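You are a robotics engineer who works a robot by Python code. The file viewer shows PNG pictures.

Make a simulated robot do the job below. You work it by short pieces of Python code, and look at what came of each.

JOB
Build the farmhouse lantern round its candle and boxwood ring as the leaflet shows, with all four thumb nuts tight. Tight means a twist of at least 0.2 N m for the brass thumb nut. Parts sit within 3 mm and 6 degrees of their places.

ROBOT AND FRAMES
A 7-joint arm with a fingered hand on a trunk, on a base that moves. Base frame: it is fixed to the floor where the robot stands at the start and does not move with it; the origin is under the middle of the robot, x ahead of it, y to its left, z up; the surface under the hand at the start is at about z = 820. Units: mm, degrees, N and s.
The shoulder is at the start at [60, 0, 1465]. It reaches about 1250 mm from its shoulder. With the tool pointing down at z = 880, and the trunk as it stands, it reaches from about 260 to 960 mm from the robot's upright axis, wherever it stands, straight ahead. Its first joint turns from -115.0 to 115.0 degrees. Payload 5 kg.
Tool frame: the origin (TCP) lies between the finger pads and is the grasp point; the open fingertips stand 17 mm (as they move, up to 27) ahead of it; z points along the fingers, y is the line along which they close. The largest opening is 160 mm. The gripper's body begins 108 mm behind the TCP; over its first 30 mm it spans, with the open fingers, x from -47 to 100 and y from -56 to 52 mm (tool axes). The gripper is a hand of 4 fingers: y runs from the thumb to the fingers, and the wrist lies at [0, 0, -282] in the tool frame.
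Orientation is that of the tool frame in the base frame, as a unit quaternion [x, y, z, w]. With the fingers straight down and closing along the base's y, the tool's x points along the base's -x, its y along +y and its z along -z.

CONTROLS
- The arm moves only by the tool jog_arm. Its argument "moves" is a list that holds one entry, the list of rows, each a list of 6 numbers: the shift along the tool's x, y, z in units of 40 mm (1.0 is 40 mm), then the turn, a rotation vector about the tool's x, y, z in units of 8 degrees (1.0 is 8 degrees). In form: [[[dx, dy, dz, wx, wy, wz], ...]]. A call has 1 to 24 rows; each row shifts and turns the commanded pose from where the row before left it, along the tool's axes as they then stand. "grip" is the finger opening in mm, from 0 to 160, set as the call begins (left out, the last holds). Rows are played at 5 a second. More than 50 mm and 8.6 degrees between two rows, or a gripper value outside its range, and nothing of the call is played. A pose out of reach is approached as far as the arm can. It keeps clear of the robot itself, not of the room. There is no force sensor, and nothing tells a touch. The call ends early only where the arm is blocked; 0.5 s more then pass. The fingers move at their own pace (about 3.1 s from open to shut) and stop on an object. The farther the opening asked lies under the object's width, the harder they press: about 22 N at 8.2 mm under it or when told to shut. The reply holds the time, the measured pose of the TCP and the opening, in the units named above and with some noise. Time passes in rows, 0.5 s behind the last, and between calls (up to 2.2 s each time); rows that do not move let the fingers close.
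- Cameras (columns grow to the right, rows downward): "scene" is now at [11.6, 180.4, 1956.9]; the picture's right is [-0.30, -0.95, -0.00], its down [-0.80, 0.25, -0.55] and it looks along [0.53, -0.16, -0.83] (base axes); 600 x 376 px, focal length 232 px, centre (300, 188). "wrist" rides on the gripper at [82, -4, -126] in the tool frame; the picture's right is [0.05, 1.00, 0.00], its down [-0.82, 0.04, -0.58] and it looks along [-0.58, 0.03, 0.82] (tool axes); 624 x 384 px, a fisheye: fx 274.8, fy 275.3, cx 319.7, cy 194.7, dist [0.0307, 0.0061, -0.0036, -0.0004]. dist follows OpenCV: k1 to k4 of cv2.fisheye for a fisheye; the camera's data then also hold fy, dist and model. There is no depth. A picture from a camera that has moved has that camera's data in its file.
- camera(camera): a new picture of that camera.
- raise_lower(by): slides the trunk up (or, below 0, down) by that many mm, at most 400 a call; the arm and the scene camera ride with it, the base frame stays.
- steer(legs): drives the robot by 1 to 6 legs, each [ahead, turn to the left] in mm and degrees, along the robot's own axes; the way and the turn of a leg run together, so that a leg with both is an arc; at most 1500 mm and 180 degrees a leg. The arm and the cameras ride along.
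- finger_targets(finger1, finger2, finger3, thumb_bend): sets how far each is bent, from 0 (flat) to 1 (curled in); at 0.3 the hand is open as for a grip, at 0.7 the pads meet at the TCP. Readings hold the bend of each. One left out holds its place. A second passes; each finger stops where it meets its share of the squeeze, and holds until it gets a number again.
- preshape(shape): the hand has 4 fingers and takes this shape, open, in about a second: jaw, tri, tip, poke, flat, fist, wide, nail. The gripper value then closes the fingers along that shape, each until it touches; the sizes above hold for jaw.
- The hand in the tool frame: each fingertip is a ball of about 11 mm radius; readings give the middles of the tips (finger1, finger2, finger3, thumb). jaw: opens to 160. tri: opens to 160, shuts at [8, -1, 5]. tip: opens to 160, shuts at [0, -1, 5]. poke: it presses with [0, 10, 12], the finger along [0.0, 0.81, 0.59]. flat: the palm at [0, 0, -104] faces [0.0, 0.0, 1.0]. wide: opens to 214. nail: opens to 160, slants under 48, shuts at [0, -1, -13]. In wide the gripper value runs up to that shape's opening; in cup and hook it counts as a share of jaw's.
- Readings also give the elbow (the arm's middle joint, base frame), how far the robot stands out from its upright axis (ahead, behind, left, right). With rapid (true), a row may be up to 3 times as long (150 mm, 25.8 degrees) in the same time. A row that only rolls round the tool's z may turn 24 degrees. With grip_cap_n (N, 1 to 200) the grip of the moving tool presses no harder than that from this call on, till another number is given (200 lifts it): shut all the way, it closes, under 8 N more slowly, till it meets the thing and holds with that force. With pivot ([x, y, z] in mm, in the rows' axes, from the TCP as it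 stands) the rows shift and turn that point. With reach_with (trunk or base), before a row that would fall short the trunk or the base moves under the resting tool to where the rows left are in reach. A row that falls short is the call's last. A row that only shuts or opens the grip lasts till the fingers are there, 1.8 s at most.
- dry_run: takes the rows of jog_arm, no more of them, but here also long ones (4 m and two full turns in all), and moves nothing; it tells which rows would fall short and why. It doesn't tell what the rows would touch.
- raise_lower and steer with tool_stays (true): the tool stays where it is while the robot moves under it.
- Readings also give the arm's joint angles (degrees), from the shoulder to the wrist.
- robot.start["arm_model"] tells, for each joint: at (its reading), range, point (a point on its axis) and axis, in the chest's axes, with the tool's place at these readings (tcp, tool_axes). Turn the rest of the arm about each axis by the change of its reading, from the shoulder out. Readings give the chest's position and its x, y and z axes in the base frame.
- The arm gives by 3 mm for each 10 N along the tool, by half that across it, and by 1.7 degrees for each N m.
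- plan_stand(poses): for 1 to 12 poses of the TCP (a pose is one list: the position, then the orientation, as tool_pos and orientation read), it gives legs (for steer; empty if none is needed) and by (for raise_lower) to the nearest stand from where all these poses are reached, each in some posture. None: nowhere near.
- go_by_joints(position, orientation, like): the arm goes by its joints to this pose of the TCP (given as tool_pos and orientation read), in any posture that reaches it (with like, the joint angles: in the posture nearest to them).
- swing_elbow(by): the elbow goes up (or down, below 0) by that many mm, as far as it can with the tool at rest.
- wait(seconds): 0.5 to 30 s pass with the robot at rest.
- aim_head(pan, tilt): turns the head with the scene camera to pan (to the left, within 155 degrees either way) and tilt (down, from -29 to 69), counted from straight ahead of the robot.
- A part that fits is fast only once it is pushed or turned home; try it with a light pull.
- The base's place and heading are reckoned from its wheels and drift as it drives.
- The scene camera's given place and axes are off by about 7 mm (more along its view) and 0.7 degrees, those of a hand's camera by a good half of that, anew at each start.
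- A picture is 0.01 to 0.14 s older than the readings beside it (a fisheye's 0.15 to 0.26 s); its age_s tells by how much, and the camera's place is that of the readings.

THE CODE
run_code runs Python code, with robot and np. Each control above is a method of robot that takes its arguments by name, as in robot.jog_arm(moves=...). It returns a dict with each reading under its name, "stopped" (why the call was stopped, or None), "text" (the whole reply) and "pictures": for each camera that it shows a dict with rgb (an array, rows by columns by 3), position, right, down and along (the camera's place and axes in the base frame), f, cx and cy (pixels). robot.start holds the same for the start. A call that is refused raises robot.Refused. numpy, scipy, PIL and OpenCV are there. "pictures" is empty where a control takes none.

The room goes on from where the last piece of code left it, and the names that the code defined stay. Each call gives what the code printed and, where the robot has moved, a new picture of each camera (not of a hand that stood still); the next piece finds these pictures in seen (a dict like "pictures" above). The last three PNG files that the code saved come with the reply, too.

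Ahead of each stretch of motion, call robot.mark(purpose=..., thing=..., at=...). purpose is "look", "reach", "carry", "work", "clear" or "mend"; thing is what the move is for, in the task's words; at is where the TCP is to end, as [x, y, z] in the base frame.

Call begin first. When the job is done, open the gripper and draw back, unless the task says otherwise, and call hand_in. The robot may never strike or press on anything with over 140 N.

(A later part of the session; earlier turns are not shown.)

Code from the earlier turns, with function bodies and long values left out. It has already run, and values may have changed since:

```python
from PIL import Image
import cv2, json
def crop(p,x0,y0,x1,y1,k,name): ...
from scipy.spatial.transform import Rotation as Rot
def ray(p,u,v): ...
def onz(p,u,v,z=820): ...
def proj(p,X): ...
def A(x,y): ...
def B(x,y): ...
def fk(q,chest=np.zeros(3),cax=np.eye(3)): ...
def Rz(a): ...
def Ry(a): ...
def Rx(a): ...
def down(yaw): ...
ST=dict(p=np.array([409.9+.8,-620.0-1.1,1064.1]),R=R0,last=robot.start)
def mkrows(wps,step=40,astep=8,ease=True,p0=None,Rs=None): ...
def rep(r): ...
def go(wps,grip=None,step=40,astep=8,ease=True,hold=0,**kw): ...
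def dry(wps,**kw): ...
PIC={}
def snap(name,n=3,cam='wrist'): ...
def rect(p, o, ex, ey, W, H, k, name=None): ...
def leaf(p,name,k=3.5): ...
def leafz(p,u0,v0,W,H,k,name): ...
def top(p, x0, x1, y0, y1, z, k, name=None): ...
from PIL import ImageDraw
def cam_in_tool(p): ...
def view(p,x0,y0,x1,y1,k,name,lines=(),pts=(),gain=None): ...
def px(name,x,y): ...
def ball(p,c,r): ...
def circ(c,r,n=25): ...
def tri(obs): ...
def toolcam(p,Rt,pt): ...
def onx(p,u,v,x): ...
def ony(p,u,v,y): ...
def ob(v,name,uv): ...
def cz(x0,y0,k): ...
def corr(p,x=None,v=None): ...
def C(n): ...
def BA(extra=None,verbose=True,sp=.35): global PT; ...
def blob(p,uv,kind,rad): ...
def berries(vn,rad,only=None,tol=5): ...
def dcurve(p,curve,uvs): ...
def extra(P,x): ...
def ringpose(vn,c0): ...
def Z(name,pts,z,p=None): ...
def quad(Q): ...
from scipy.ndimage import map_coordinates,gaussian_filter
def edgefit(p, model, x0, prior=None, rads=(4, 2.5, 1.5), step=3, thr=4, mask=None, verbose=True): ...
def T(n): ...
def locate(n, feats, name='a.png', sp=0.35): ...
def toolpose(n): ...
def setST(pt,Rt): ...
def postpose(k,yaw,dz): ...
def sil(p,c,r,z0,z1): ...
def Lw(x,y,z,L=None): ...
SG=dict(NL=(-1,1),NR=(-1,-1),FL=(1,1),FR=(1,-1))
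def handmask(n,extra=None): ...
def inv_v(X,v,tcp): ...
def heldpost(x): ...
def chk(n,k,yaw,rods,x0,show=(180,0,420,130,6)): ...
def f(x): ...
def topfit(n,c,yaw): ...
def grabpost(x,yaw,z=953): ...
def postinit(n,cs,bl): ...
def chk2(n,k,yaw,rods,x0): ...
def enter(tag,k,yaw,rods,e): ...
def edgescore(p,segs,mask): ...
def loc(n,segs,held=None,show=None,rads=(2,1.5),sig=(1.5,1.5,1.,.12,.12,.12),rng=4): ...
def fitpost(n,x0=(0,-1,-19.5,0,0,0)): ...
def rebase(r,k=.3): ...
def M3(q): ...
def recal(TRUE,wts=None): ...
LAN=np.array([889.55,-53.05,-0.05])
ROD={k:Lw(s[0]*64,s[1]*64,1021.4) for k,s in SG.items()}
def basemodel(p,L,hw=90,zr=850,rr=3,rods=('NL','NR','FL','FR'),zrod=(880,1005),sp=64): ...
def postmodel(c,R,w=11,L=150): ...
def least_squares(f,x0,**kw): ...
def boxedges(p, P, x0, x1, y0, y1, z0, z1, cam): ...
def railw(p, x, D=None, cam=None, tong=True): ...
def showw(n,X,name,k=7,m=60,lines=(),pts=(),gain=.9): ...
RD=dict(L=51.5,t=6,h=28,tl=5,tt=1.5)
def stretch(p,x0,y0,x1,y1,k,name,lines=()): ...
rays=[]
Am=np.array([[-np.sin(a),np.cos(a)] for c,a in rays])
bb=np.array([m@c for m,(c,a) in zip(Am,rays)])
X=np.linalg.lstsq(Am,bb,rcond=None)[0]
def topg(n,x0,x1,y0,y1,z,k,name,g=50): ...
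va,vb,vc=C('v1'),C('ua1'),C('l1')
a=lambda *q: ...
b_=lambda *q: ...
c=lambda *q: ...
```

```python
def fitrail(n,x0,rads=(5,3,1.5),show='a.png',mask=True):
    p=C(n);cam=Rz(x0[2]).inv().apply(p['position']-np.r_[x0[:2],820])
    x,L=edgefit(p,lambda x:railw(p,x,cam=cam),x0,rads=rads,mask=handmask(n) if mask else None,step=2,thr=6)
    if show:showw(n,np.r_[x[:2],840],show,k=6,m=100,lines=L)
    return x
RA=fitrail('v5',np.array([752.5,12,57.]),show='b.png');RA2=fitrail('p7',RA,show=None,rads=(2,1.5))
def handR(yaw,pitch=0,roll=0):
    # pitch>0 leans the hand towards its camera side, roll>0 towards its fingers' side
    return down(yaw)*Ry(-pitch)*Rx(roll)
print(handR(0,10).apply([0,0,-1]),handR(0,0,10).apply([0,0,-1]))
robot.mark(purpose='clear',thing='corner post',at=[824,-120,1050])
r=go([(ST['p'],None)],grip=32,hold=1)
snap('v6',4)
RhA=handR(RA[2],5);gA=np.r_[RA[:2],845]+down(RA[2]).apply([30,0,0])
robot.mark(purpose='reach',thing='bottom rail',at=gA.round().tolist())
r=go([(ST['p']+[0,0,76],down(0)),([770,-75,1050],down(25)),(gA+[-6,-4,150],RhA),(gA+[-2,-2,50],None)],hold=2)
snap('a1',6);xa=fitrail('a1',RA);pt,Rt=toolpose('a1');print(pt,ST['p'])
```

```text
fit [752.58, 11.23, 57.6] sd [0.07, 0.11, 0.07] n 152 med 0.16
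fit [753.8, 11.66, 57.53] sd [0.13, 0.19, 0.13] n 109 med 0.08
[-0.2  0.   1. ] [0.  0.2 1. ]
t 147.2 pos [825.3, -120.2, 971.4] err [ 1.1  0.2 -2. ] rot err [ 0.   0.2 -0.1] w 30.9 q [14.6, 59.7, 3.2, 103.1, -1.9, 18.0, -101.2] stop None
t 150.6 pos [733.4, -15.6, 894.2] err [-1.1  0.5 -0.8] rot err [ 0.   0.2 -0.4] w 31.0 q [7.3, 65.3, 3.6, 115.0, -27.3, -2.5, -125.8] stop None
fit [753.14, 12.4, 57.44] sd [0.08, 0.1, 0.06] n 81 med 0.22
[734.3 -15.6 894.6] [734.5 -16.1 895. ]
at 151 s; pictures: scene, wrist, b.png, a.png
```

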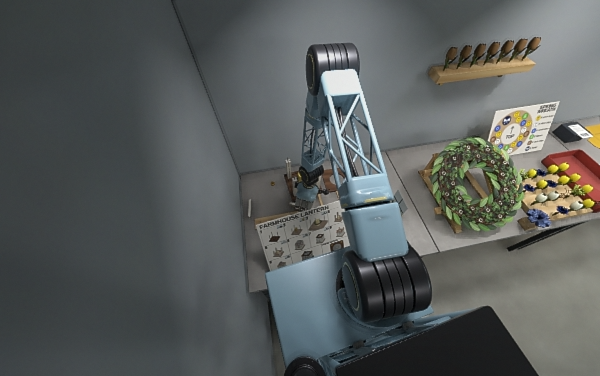

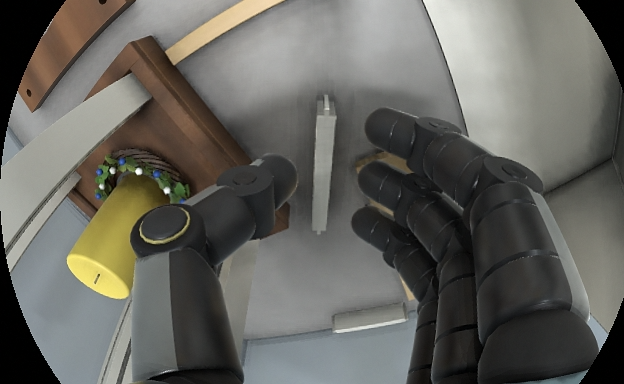

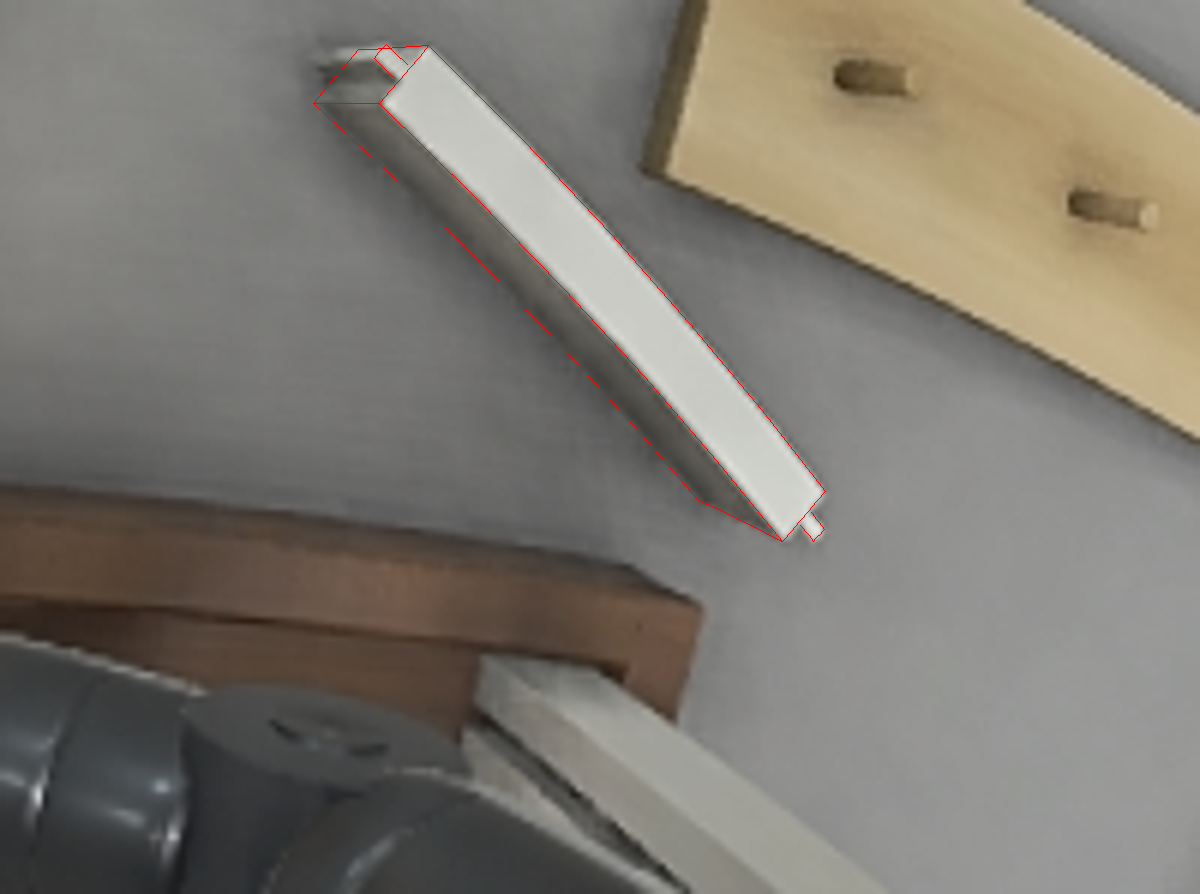

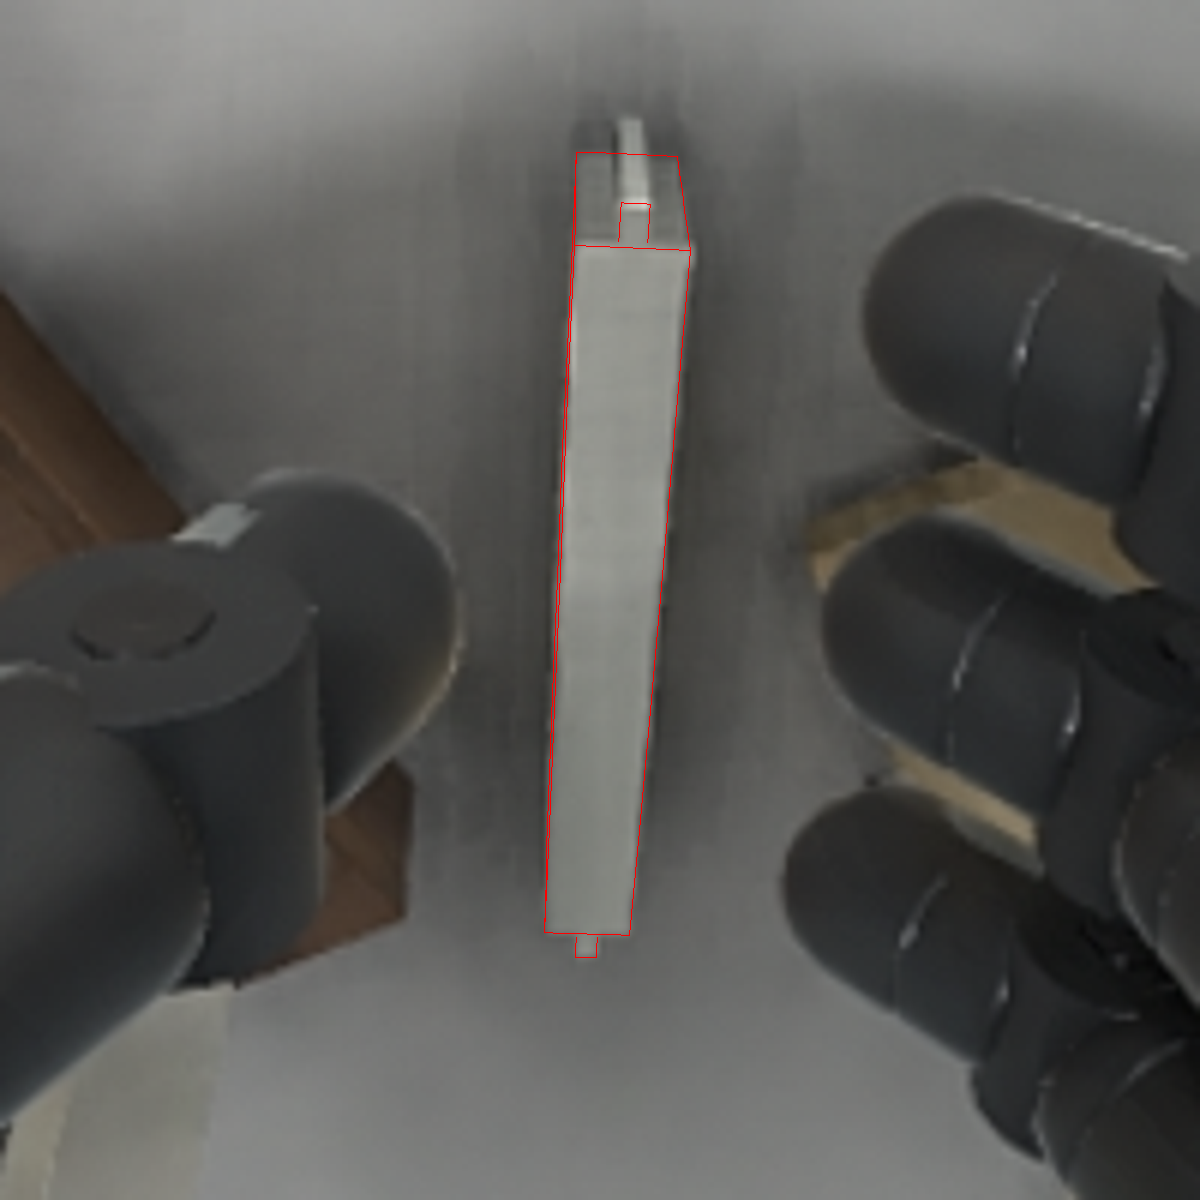

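```python
ST['p']=pt.copy();RhA=handR(xa[2],5);gA=np.r_[xa[:2],846]+down(xa[2]).apply([30,0.5,0])
r=go([(gA+[0,0,15],RhA),(gA,None)],step=18)
robot.mark(purpose='carry',thing='bottom rail',at=[825,-83,934])
r=robot.finger_targets(finger1=0.57,finger2=0.76,finger3=0.64,thumb_bend=0.76);rep(r);print(r['fingertips'],r['bend'])
r=go([(ST['p']+[0,0,0],None)],hold=1);print(r['fingertips'],r['bend'])
snap('a2',4)
r=go([(ST['p']+[0,0,24],None)],step=8,hold=1);print(r['fingertips'],r['bend'])
snap('a3',6)
Image.fromarray(np.hstack([PIC[k]['rgb'][70:320,230:430] for k in('a2','a3')])).resize((1600,1000),Image.BICUBIC).save('a.png')
```

```text
t 151.8 pos [737.0, -13.6, 846.0] err [ 0.4 -1.   0. ] rot err [-0.1  0.1 -0.3] w 31.0 q [6.0, 70.8, 2.5, 110.8, -27.6, -4.2, -124.8] stop None
t 152.8 pos [736.8, -13.1, 845.9] err [ 0.2 -0.5 -0.1] rot err [-0.1  0.1 -0.3] w 43.5 q [5.9, 70.8, 2.5, 110.9, -27.5, -4.3, -124.8] stop None
[[29.5, 38.3, 5.6], [0.3, 18.4, 3.5], [-29.5, 23.5, 6.0], [-0.5, -11.0, 1.0]] [0.56, 0.67, 0.64, 0.69]
t 153.3 pos [736.8, -13.2, 846.2] err [ 0.2 -0.6  0.2] rot err [-0.1  0.1 -0.3] w 43.1 q [5.9, 70.8, 2.5, 110.9, -27.5, -4.3, -124.8] stop None
[[29.5, 38.3, 5.6], [-0.1, 18.8, 3.8], [-29.5, 23.5, 6.0], [-0.5, -11.0, 1.0]] [0.56, 0.67, 0.64, 0.69]
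t 154.7 pos [736.6, -11.7, 871.9] err [0.  0.9 1.9] rot err [-0.1  0.1 -0.3] w 42.8 q [6.3, 67.9, 2.9, 113.0, -28.0, -3.5, -124.4] stop None
[[29.5, 38.3, 5.6], [-0.1, 18.8, 3.8], [-29.5, 23.5, 6.0], [-0.5, -11.0, 1.0]] [0.56, 0.67, 0.64, 0.69]
at 155 s; pictures: scene, wrist, a.png
```

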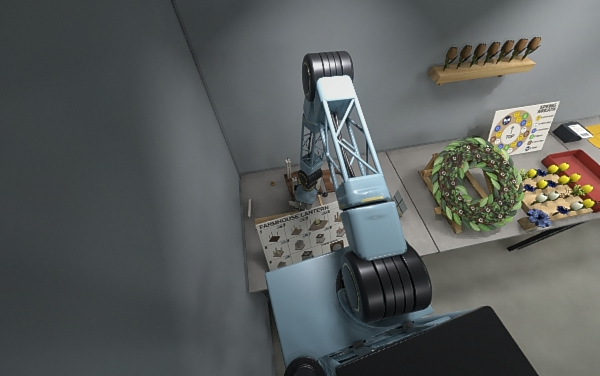

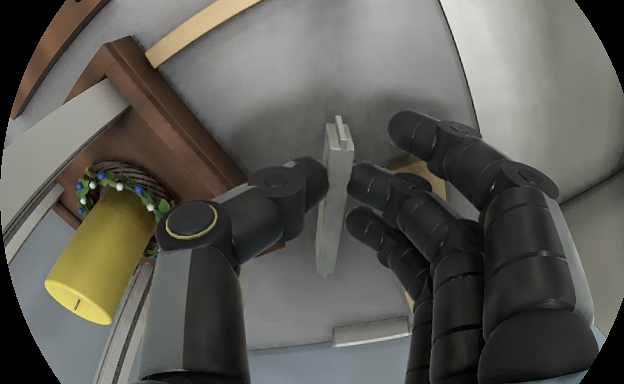

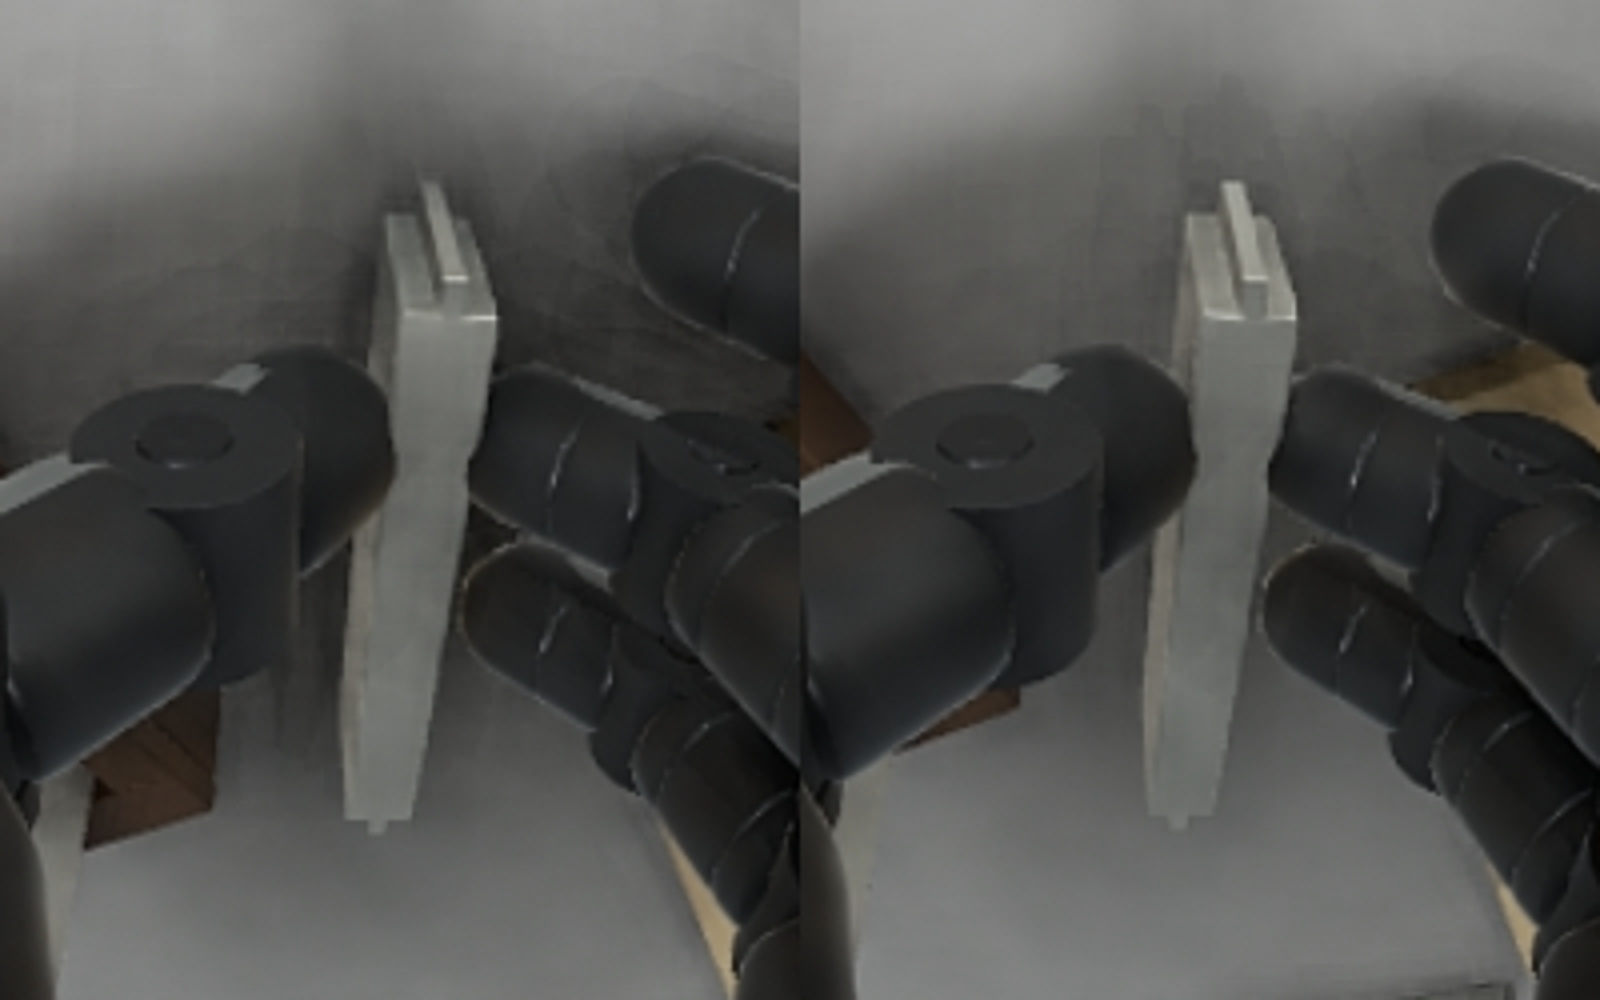

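```python
def railh(q,x,cam=None,D=None):
    D=RD if D is None else D
    R=Rot.from_rotvec(x[3:6],degrees=True);P=lambda a,b_,z:x[:3]+R.apply([a,b_,z])
    cam=R.inv().apply(q['position']-x[:3]) if cam is None else cam
    S=boxedges(q,P,-D['L'],D['L'],-D['t'],D['t'],0,D['h'],cam)
    e=D['L']+D['tl']
    for s in(-1,1):S+=[(P(s*e,-D['tt'],0),P(s*e,D['tt'],0))]+[(P(s*(D['L']+.7),y,0),P(s*e,y,0)) for y in(-D['tt'],D['tt'])]
    if cam[0]>e:S+=[(P(e,-D['tt'],D['h']),P(e,D['tt'],D['h']))]+[(P(e,y,1),P(e,y,D['h']-1)) for y in(-D['tt'],D['tt'])]
    return S
def darkmask(n,thr=60,d=3):
    im=cv2.GaussianBlur(PIC[n]['rgb'],(0,0),1.).astype(int);m=((im.max(2)<thr)).astype(np.uint8)
    return cv2.dilate(m,np.ones((2*d+1,2*d+1),np.uint8))>0
def fitheldrail(n,x0,rads=(2.5,1.5),show='b.png'):
    q=T(n);x0=np.array(x0,float);cam=Rot.from_rotvec(x0[3:],degrees=True).inv().apply(q['position']-x0[:3])
    x,L=edgefit(q,lambda x:railh(q,x,cam),x0,rads=rads,step=2,thr=5,mask=darkmask(n),prior=lambda x:(x-x0)/np.array([2,2,1.5,3,2,2]))
    if show:view(q,260,50,400,310,5,show,lines=L,gain=.8)
    return x
def pnp(n,X,U,x0,pr=None):
    q=T(n);rr=least_squares(lambda x:np.r_[(proj(q,Rot.from_rotvec(x[3:],degrees=True).apply(X)+x[:3])-U).ravel(),[] if pr is None else pr(x)],x0);print('pnp',rr.x,'res',np.abs(rr.fun).max());return rr.x
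a=lambda x,y:cz(230,70,4)(x-800,y)
xr=pnp('a3',[[51.5,-6,0],[51.5,6,0],[-51.5,-6,0],[-51.5,6,0],[51.5,-6,28],[51.5,6,28],[56.5,0,0],[56.5,0,28]],[a(1205,318),a(1297,319),a(1150,815),a(1214,815),a(1187,214),a(1269,216),a(1255,279),a(1233,181)],[-30,3,-3,5,5,0])
xr=fitheldrail('a3',xr)
SIDE=dict(near=(-64,0,90),left=(0,64,0),far=(64,0,-90),right=(0,-64,0))
def railpose(side,x,zb,h=28,yaw=None,d=(0,0)):
    sx,sy,y0=SIDE[side];yaw=y0 if yaw is None else yaw
    Rr=down(yaw+LAN[2]);R=Rr*Rot.from_rotvec(x[3:],degrees=True).inv();return Lw(sx+d[0],sy+d[1],zb+h)-R.apply(x[:3]),R
print(railpose('near',xr,1003))
```

```text
pnp [-30.    4.9   3.1   2.5   5.    0.7] res 1.0354230372922189
fit [-29.78, 4.48, 2.52, 2.39, 5.45, 0.86] sd [0.15, 0.05, 0.3, 0.13, 0.15, 0.04] n 184 med 0.19
(array([ 830.5,  -82.8, 1030.5]), Rotation.from_matrix(array([[ 0. , -1. , -0. ],
                            [-1. , -0. ,  0.1],
                            [-0.1,  0. , -1. ]])))
at 155 s; pictures: b.png
```

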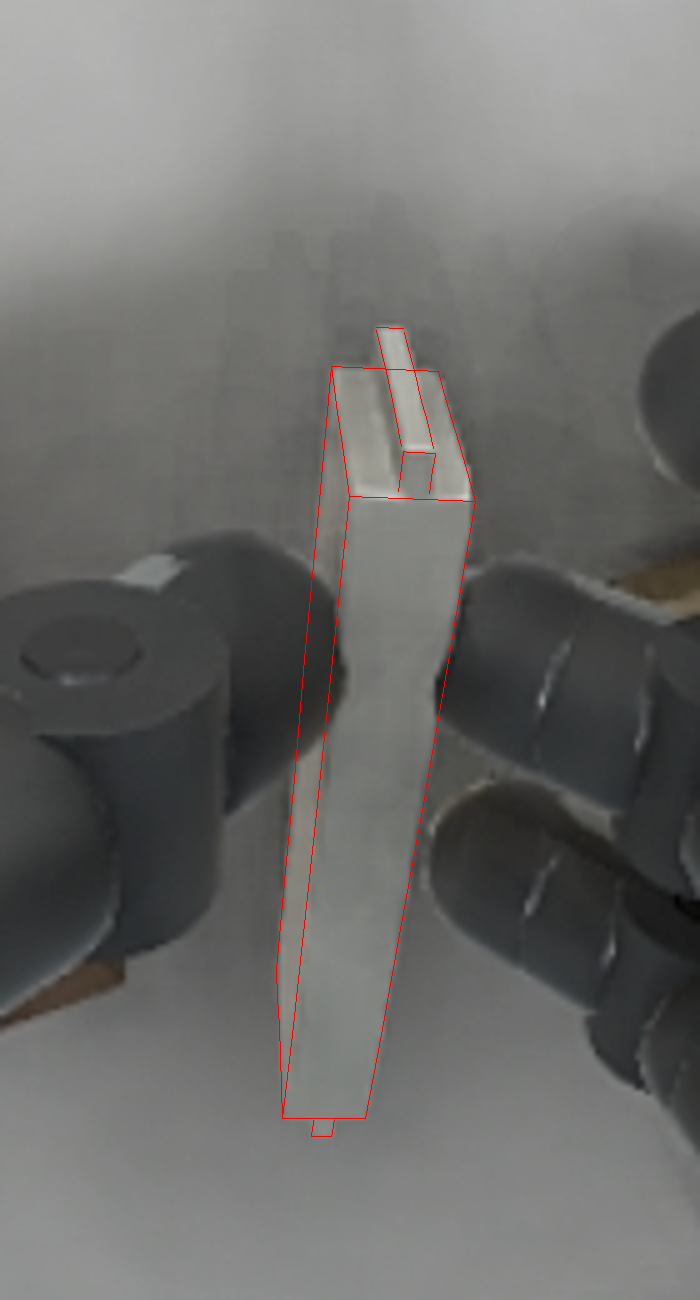

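```python
pA,RA_=railpose('near',xr,1002)
r=go([(ST['p']+[0,0,60],None),([737,-15,1030],None),([775,-48,1066],handR(75,5)),(pA+[-3,0,32],RA_),(pA,None)],step=32,hold=2);print(r['fingertips'])
snap('a4',8);xr=fitheldrail('a4',xr)
PY=dict(NL=-.2,FL=.7,FR=.6,NR=-.6)
def posttop(k,dx=0,dy=0,yaw=None,z=995,g=2.4,full=True,L=None):
    sx,sy=SG[k];c=Lw(sx*64,sy*64,z,L)+[dx,dy,0];R=Rz(LAN[2]+(PY[k] if yaw is None else yaw));P=lambda a,b_:c+R.apply([-sx*a,-sy*b_,0])
    # local +a, +b point at the neighbours (groove sides)
    pl=[(-11,-11),(11,-11),(11,-g),(6,-g),(6,g),(11,g),(11,11),(g,11),(g,6),(-g,6),(-g,11),(-11,11),(-11,-11)]
    return [(P(*pl[i]),P(*pl[i+1])) for i in range(len(pl)-1)]
def heldrail(x):
    R=Rot.from_rotvec(x[3:],degrees=True);return np.array([x[:3]+R.apply([a,b_,z]) for a in(-56.5,56.5) for b_ in(-6,6) for z in(0,28)])
view(C('a4'),200,20,440,320,4.5,'a.png',lines=posttop('NL')+posttop('NR')+basemodel(C('a4'),LAN,90.4,rods=()),pts=[ROD['NL'],ROD['NR']],gain=.9)
```

```text
t 157.8 pos [830.6, -83.4, 1029.4] err [ 0.1 -0.6 -0.1] rot err [-0.2  0.6 -0.3] w 43.1 q [32.9, 59.7, 30.3, 103.6, -42.9, 32.6, -157.1] stop None
[[29.5, 38.3, 5.6], [-0.1, 18.8, 3.8], [-29.5, 23.5, 6.0], [-0.5, -11.0, 1.0]]
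fit [-31.05, 4.99, 5.03, 3.08, 4.13, 0.93] sd [0.25, 0.06, 0.4, 0.16, 0.21, 0.05] n 170 med 0.2
at 158 s; pictures: scene, wrist, b.png, a.png
```

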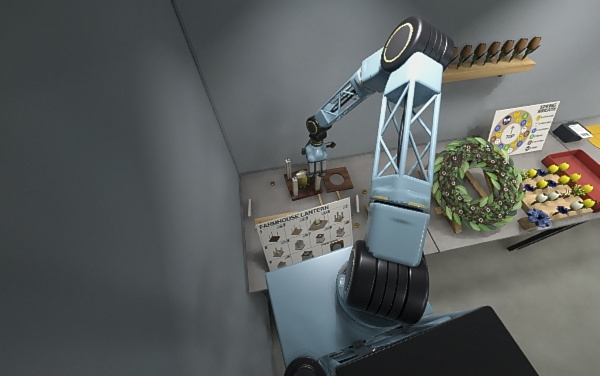

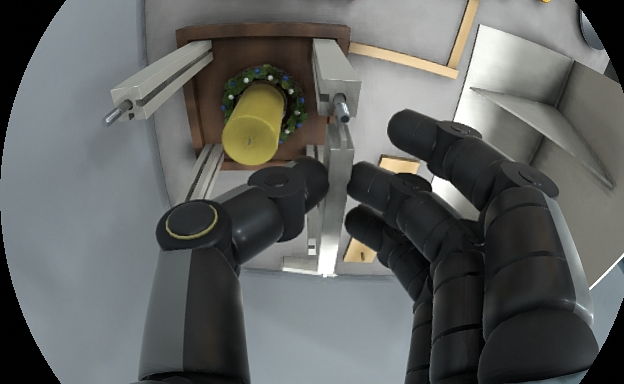

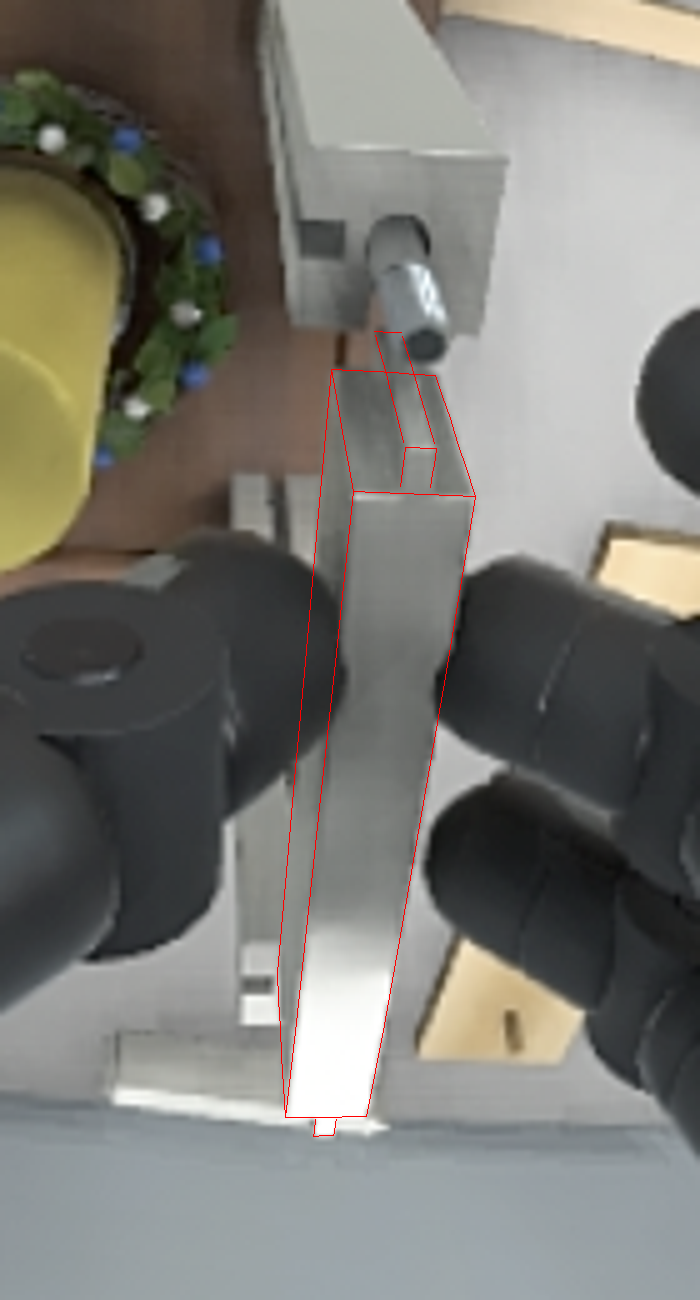

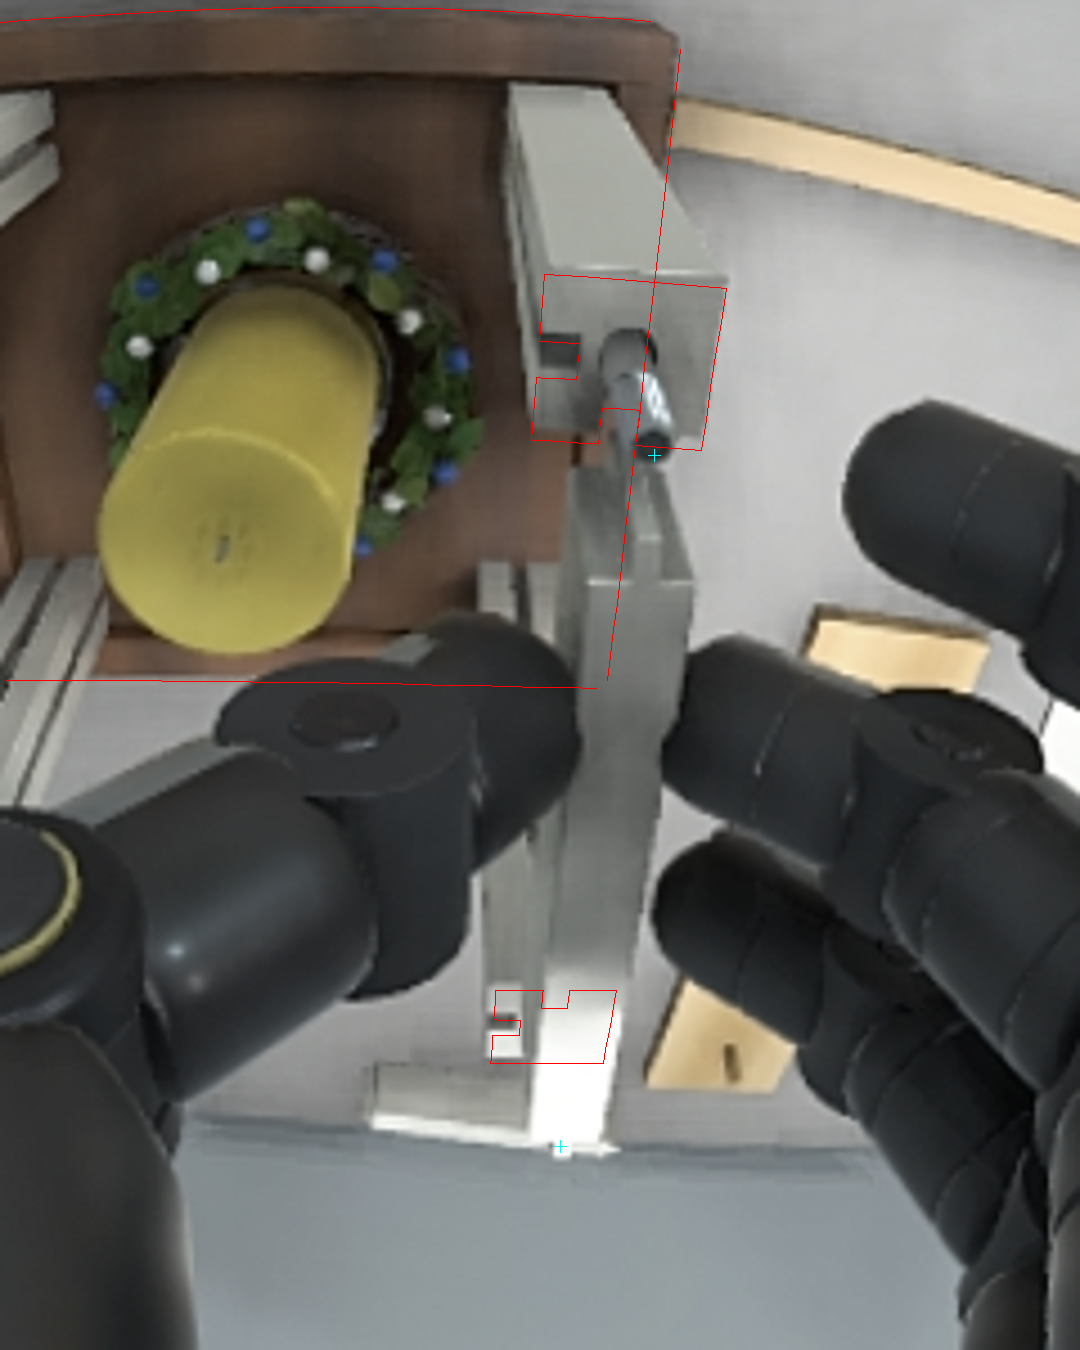

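```python
p=C('a1');cam=Rz(xa[2]).inv().apply(p['position']-np.r_[xa[:2],820])
x,L=edgefit(p,lambda x:railw(p,x,dict(L=x[3],t=x[4],h=x[5],tl=x[6],tt=x[7]),cam=cam),np.r_[xa,51.5,6,28,5,1.5],rads=(2,1.5),step=1.5,thr=5)
def fitheldrail(n,x0,zp,rads=(2.5,1.5),show='b.png',szp=.3):
    q=T(n);x0=np.array(x0,float);cam=Rot.from_rotvec(x0[3:],degrees=True).inv().apply(q['position']-x0[:3])
    def pr(x):
        u=Rot.from_rotvec(x[3:],degrees=True).apply([1,0,0]);z=x[2]-u[2]*x[0]/u[0]
        return np.r_[(x-x0)/np.array([3,3,3,3,2,2]),np.full(6,(z-zp)/szp)]
    x,L=edgefit(q,lambda x:railh(q,x,cam),x0,rads=rads,step=2,thr=5,mask=darkmask(n),prior=pr)
    if show:view(q,260,50,400,310,5,show,lines=L,gain=.8)
    return x
print(toolpose('a2')[0])
x2=fitheldrail('a2',[-29,4.3,1,2.4,5.5,.8],-2);x3=fitheldrail('a3',x2,-2);x4=fitheldrail('a4',x2,-2)
def lantsegs(p,ks=('NL','NR','FL','FR')):
    S=basemodel(p,LAN,90.4,rods=())
    for k in ks:S+=posttop(k)
    return S
def railerr(pt,Rt,x,side,h=28,yaw=None):
    sx,sy,y0=SIDE[side];yaw=y0 if yaw is None else yaw;Rr=down(yaw+LAN[2]);c=Lw(sx,sy,995)
    Rw=Rt*Rot.from_rotvec(x[3:],degrees=True);o=pt+Rt.apply(x[:3])
    E=[Rr.inv().apply(o+Rw.apply([s*54,0,h])-c)-[s*54,0,0] for s in(1,-1)]
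    print('ends (along, across, depth): near',E[0],'far',E[1],'rot',(Rr.inv()*Rw).as_rotvec(degrees=True));return E
pt,Rt=loc('a4',lambda p:lantsegs(p,('NL','NR','FR')),heldrail(x4),show=(90,10,440,290,4.3));print(pt)
railerr(pt,Rt,x4,'near')
```

```text
fit [753.77, 13.36, 57.41, 52.36, 6.02, 26.24, 3.97, 1.56] sd [0.13, 0.22, 0.04, 0.17, 0.03, 0.34, 0.18, 0.1] n 295 med 0.16
[736.6 -11.9 848.6]
fit [-29.06, 4.2, 0.85, 2.87, 5.35, 1.03] sd [0.1, 0.04, 0.12, 0.25, 0.11, 0.04] n 110 med 0.19
fit [-29.16, 4.33, 1.22, 2.25, 5.83, 0.81] sd [0.09, 0.04, 0.17, 0.13, 0.15, 0.04] n 184 med 0.22
fit [-28.91, 4.48, 1.01, 2.52, 5.08, 0.76] sd [0.18, 0.05, 0.24, 0.17, 0.2, 0.05] n 164 med 0.38
fit [0.09, 0.96, 0.81, -0.19, 0.15, 0.02] sd [0.08, 0.09, 0.15, 0.03, 0.04, 0.03] n 182 med 0.2
[ 831.7  -83.3 1029.7]
ends (along, across, depth): near [ 1.4 -1.1 -8.4] far [ 1.4 -1.2 -8.8] rot [-0.5 -0.2  0.1]
at 158 s; pictures: b.png, a.png
```

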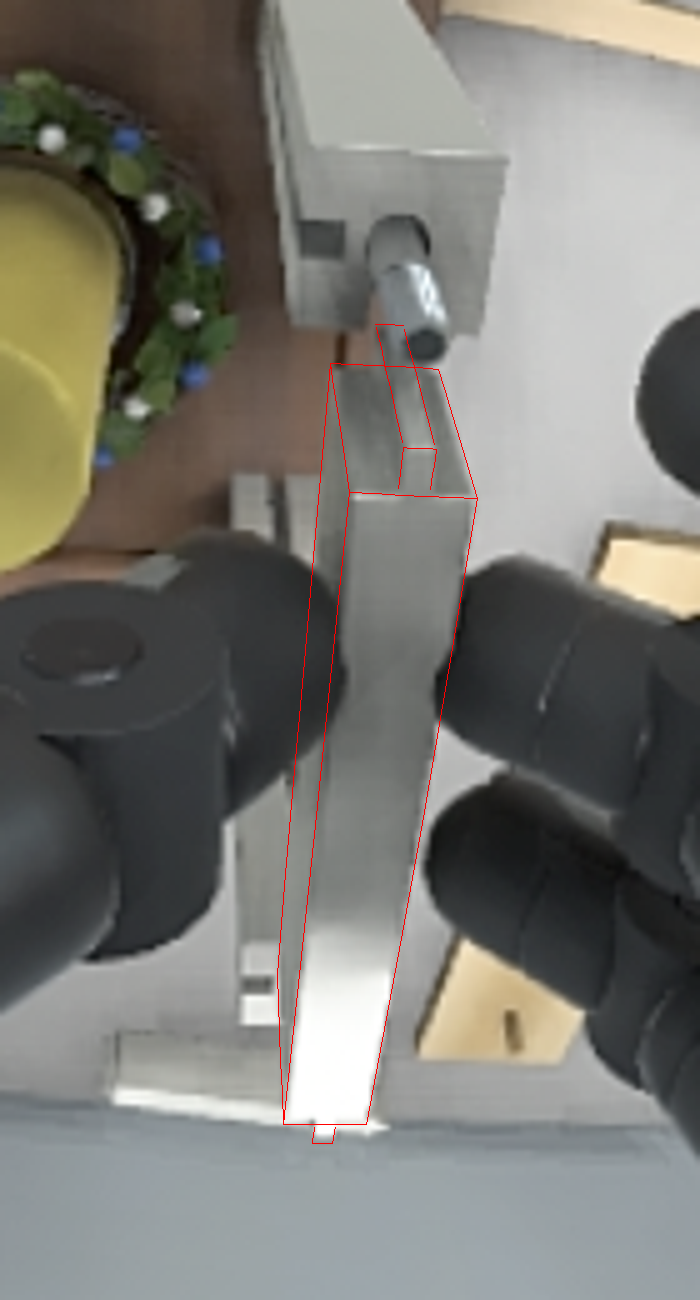

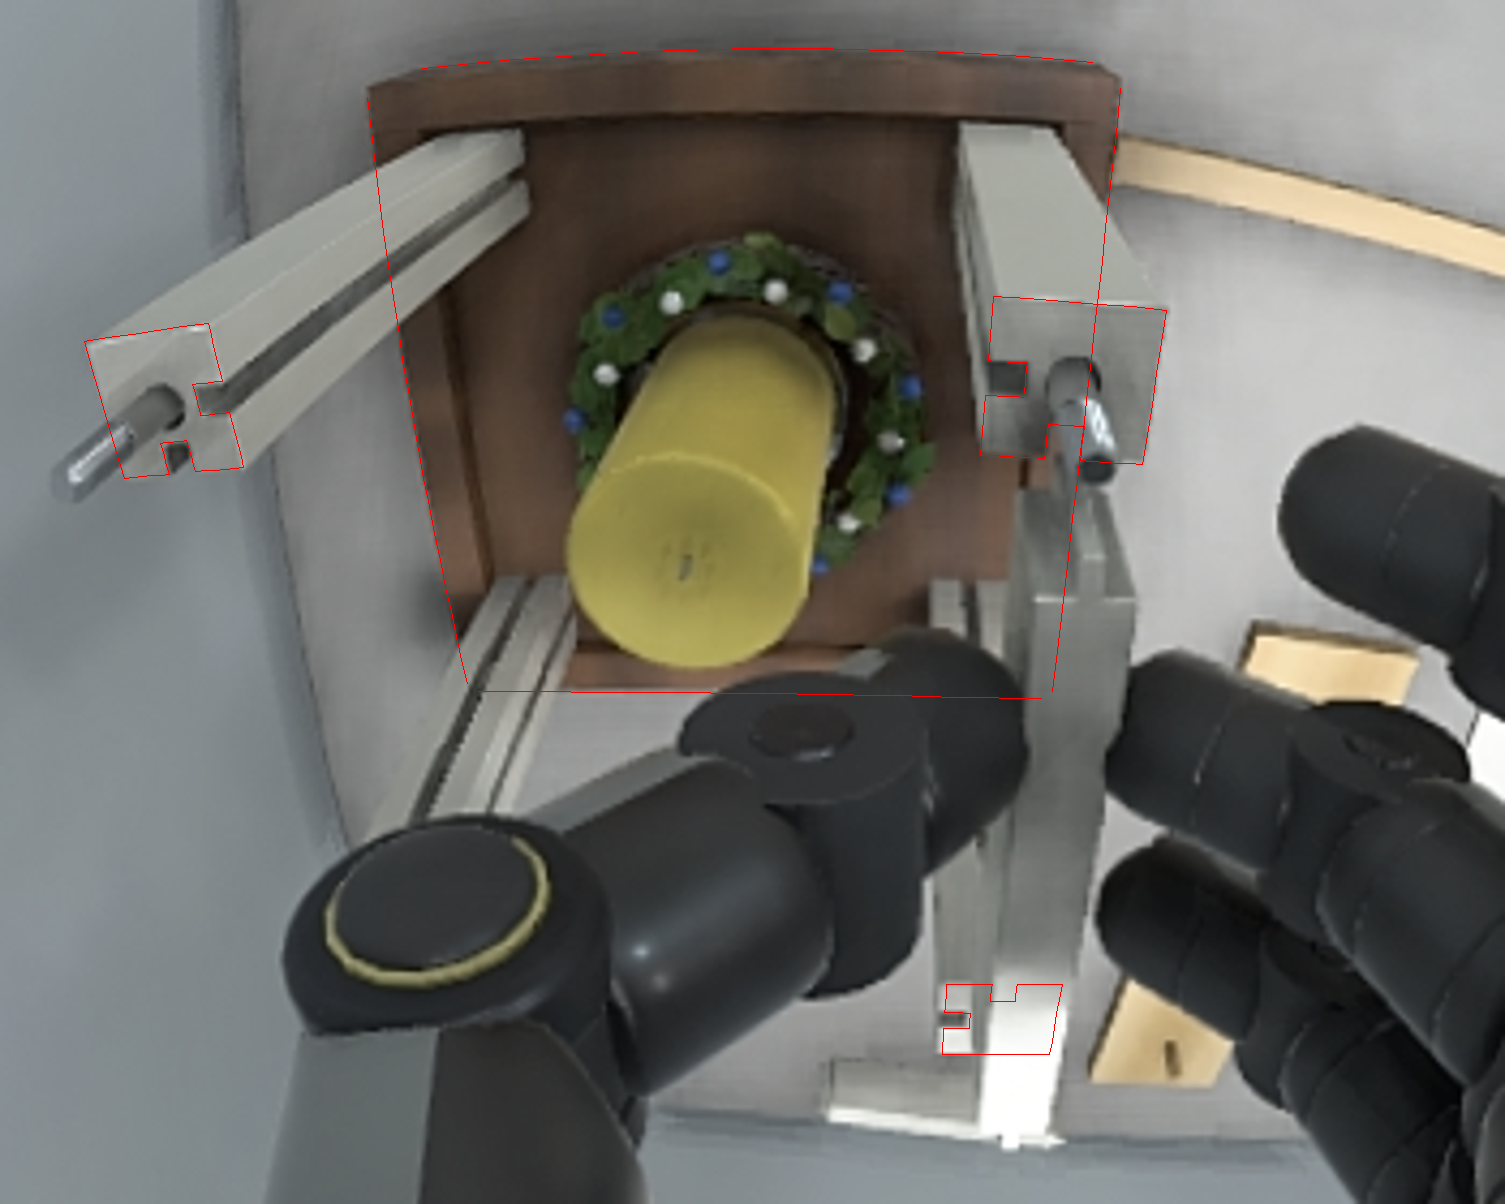

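```python
for h in(25,26,27,28):
    out=[]
    for n in('v5','p7','p13','v2','u2','c4'):
        p=C(n);cam=Rz(57.5).inv().apply(p['position']-[753,11.5,820])
        try:
            x,L=edgefit(p,lambda x:[s for s in railw(p,x,dict(L=x[3],t=6,h=h,tl=4,tt=1.5),cam=cam) if min(s[0][2],s[1][2])>830],np.r_[753,11.5,57.5,52],rads=(3,2,1.5),step=1.5,thr=8,mask=handmask(n),verbose=False,prior=lambda x:np.array([(x[3]-52)/3]))
            out.append(x)
        except Exception as ex: print(n,ex)
    out=np.array(out);print(h,np.round(out[:,:2],1).tolist(),'sd',out[:,:2].std(0),'L',out[:,3])
for n,k in(('r6',0),('r2',0),('c9',0),('a3',0)):
    p=C(n);cam=Rz(-12.3).inv().apply(p['position']-[823.6,272.8,820])
    x,L=edgefit(p,lambda x:railw(p,x,dict(L=x[3],t=6,h=x[4],tl=4,tt=1.5),cam=cam),np.r_[823.6,272.8,-12.3,52,27],rads=(3,2,1.5),step=1.5,thr=3)
```

```text
25 [[752.6, 13.0], [753.3, 12.0], [752.1, 12.3], [753.3, 12.1], [754.5, 11.3], [752.2, 12.9]] sd [0.8 0.6] L [52.3 51.9 52.  52.  52.  52. ]
26 [[752.6, 12.4], [753.5, 11.9], [752.6, 12.1], [753.3, 11.8], [755.0, 11.3], [752.7, 12.6]] sd [0.8 0.4] L [52.  51.8 52.  51.8 52.  52. ]
27 [[752.6, 11.8], [753.6, 11.8], [753.1, 11.9], [753.3, 11.5], [755.4, 11.1], [753.1, 12.4]] sd [0.9 0.4] L [51.8 51.6 52.  51.7 52.  52. ]
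28 [[752.6, 11.2], [753.8, 11.6], [753.6, 11.7], [753.3, 11.2], [755.9, 11.1], [753.5, 12.1]] sd [1.  0.4] L [51.6 51.5 52.  51.6 52.  52. ]
fit [822.62, 274.14, -12.54, 52.02, 26.7] sd [0.08, 0.09, 0.1, 0.08, 0.07] n 272 med 0.16
fit [820.74, 276.04, -12.43, 52.84, 26.79] sd [0.1, 0.09, 0.1, 0.1, 0.06] n 278 med 0.16
fit [821.56, 274.03, -12.75, 52.18, 28.24] sd [0.23, 0.41, 0.28, 0.24, 0.19] n 147 med 0.13
fit [824.09, 276.04, -12.7, 53.9, 28.53] sd [0.16, 0.26, 0.28, 0.15, 0.12] n 172 med 0.11
at 158 s; pictures: none, as the robot has not moved
```

```python
RD=dict(L=52.1,t=6,h=26,tl=4.3,tt=1.5)
x3=fitheldrail('a3',x3,0,szp=.6);x4=fitheldrail('a4',x3,0,szp=.6);xr=(x3+x4)/2
pt,Rt=toolpose('a4');railerr(pt,Rt,xr,'near',26);setST(pt,Rt)
r=go([railpose('near',xr,998,26)],step=4,hold=2)
def chkrail(n,x,side,ks,yaw=None,show=(200,20,440,320,4.5)):
    snap(n,8);pt,Rt=loc(n,lambda p:lantsegs(p,ks),heldrail(x),show=show);setST(pt,Rt);return railerr(pt,Rt,x,side,26,yaw)
E=chkrail('a5',xr,'near',('NL','NR','FR'));_=fitheldrail('a5',xr,0,szp=.6)
```

```text
fit [-29.69, 4.49, 2.71, 2.73, 5.68, 0.78] sd [0.13, 0.04, 0.21, 0.14, 0.16, 0.04] n 176 med 0.26
fit [-30.15, 4.78, 3.27, 3.28, 5.23, 0.76] sd [0.18, 0.05, 0.26, 0.16, 0.15, 0.05] n 171 med 0.22
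ends (along, across, depth): near [ 0.4 -1.  -8.9] far [ 0.4 -1.2 -8.6] rot [0.  0.2 0.1]
t 158.9 pos [829.7, -82.6, 1023.5] err [-0.9  0.4 -0.4] rot err [ 0.3 -0.3 -0.3] w 43.1 q [33.1, 60.3, 30.3, 103.5, -43.0, 32.0, -157.3] stop None
fit [0.94, -1.51, 0.03, -0.24, 0.18, -0.03] sd [0.07, 0.08, 0.12, 0.03, 0.04, 0.03] n 179 med 0.19
ends (along, across, depth): near [ 0.3 -0.4 -3. ] far [ 0.3 -0.5 -3.6] rot [ 0.1 -0.3  0.1]
fit [-30.43, 4.84, 3.73, 3.42, 5.3, 0.7] sd [0.24, 0.06, 0.35, 0.19, 0.19, 0.05] n 157 med 0.23
at 159 s; pictures: scene, wrist, a.png, b.png
```

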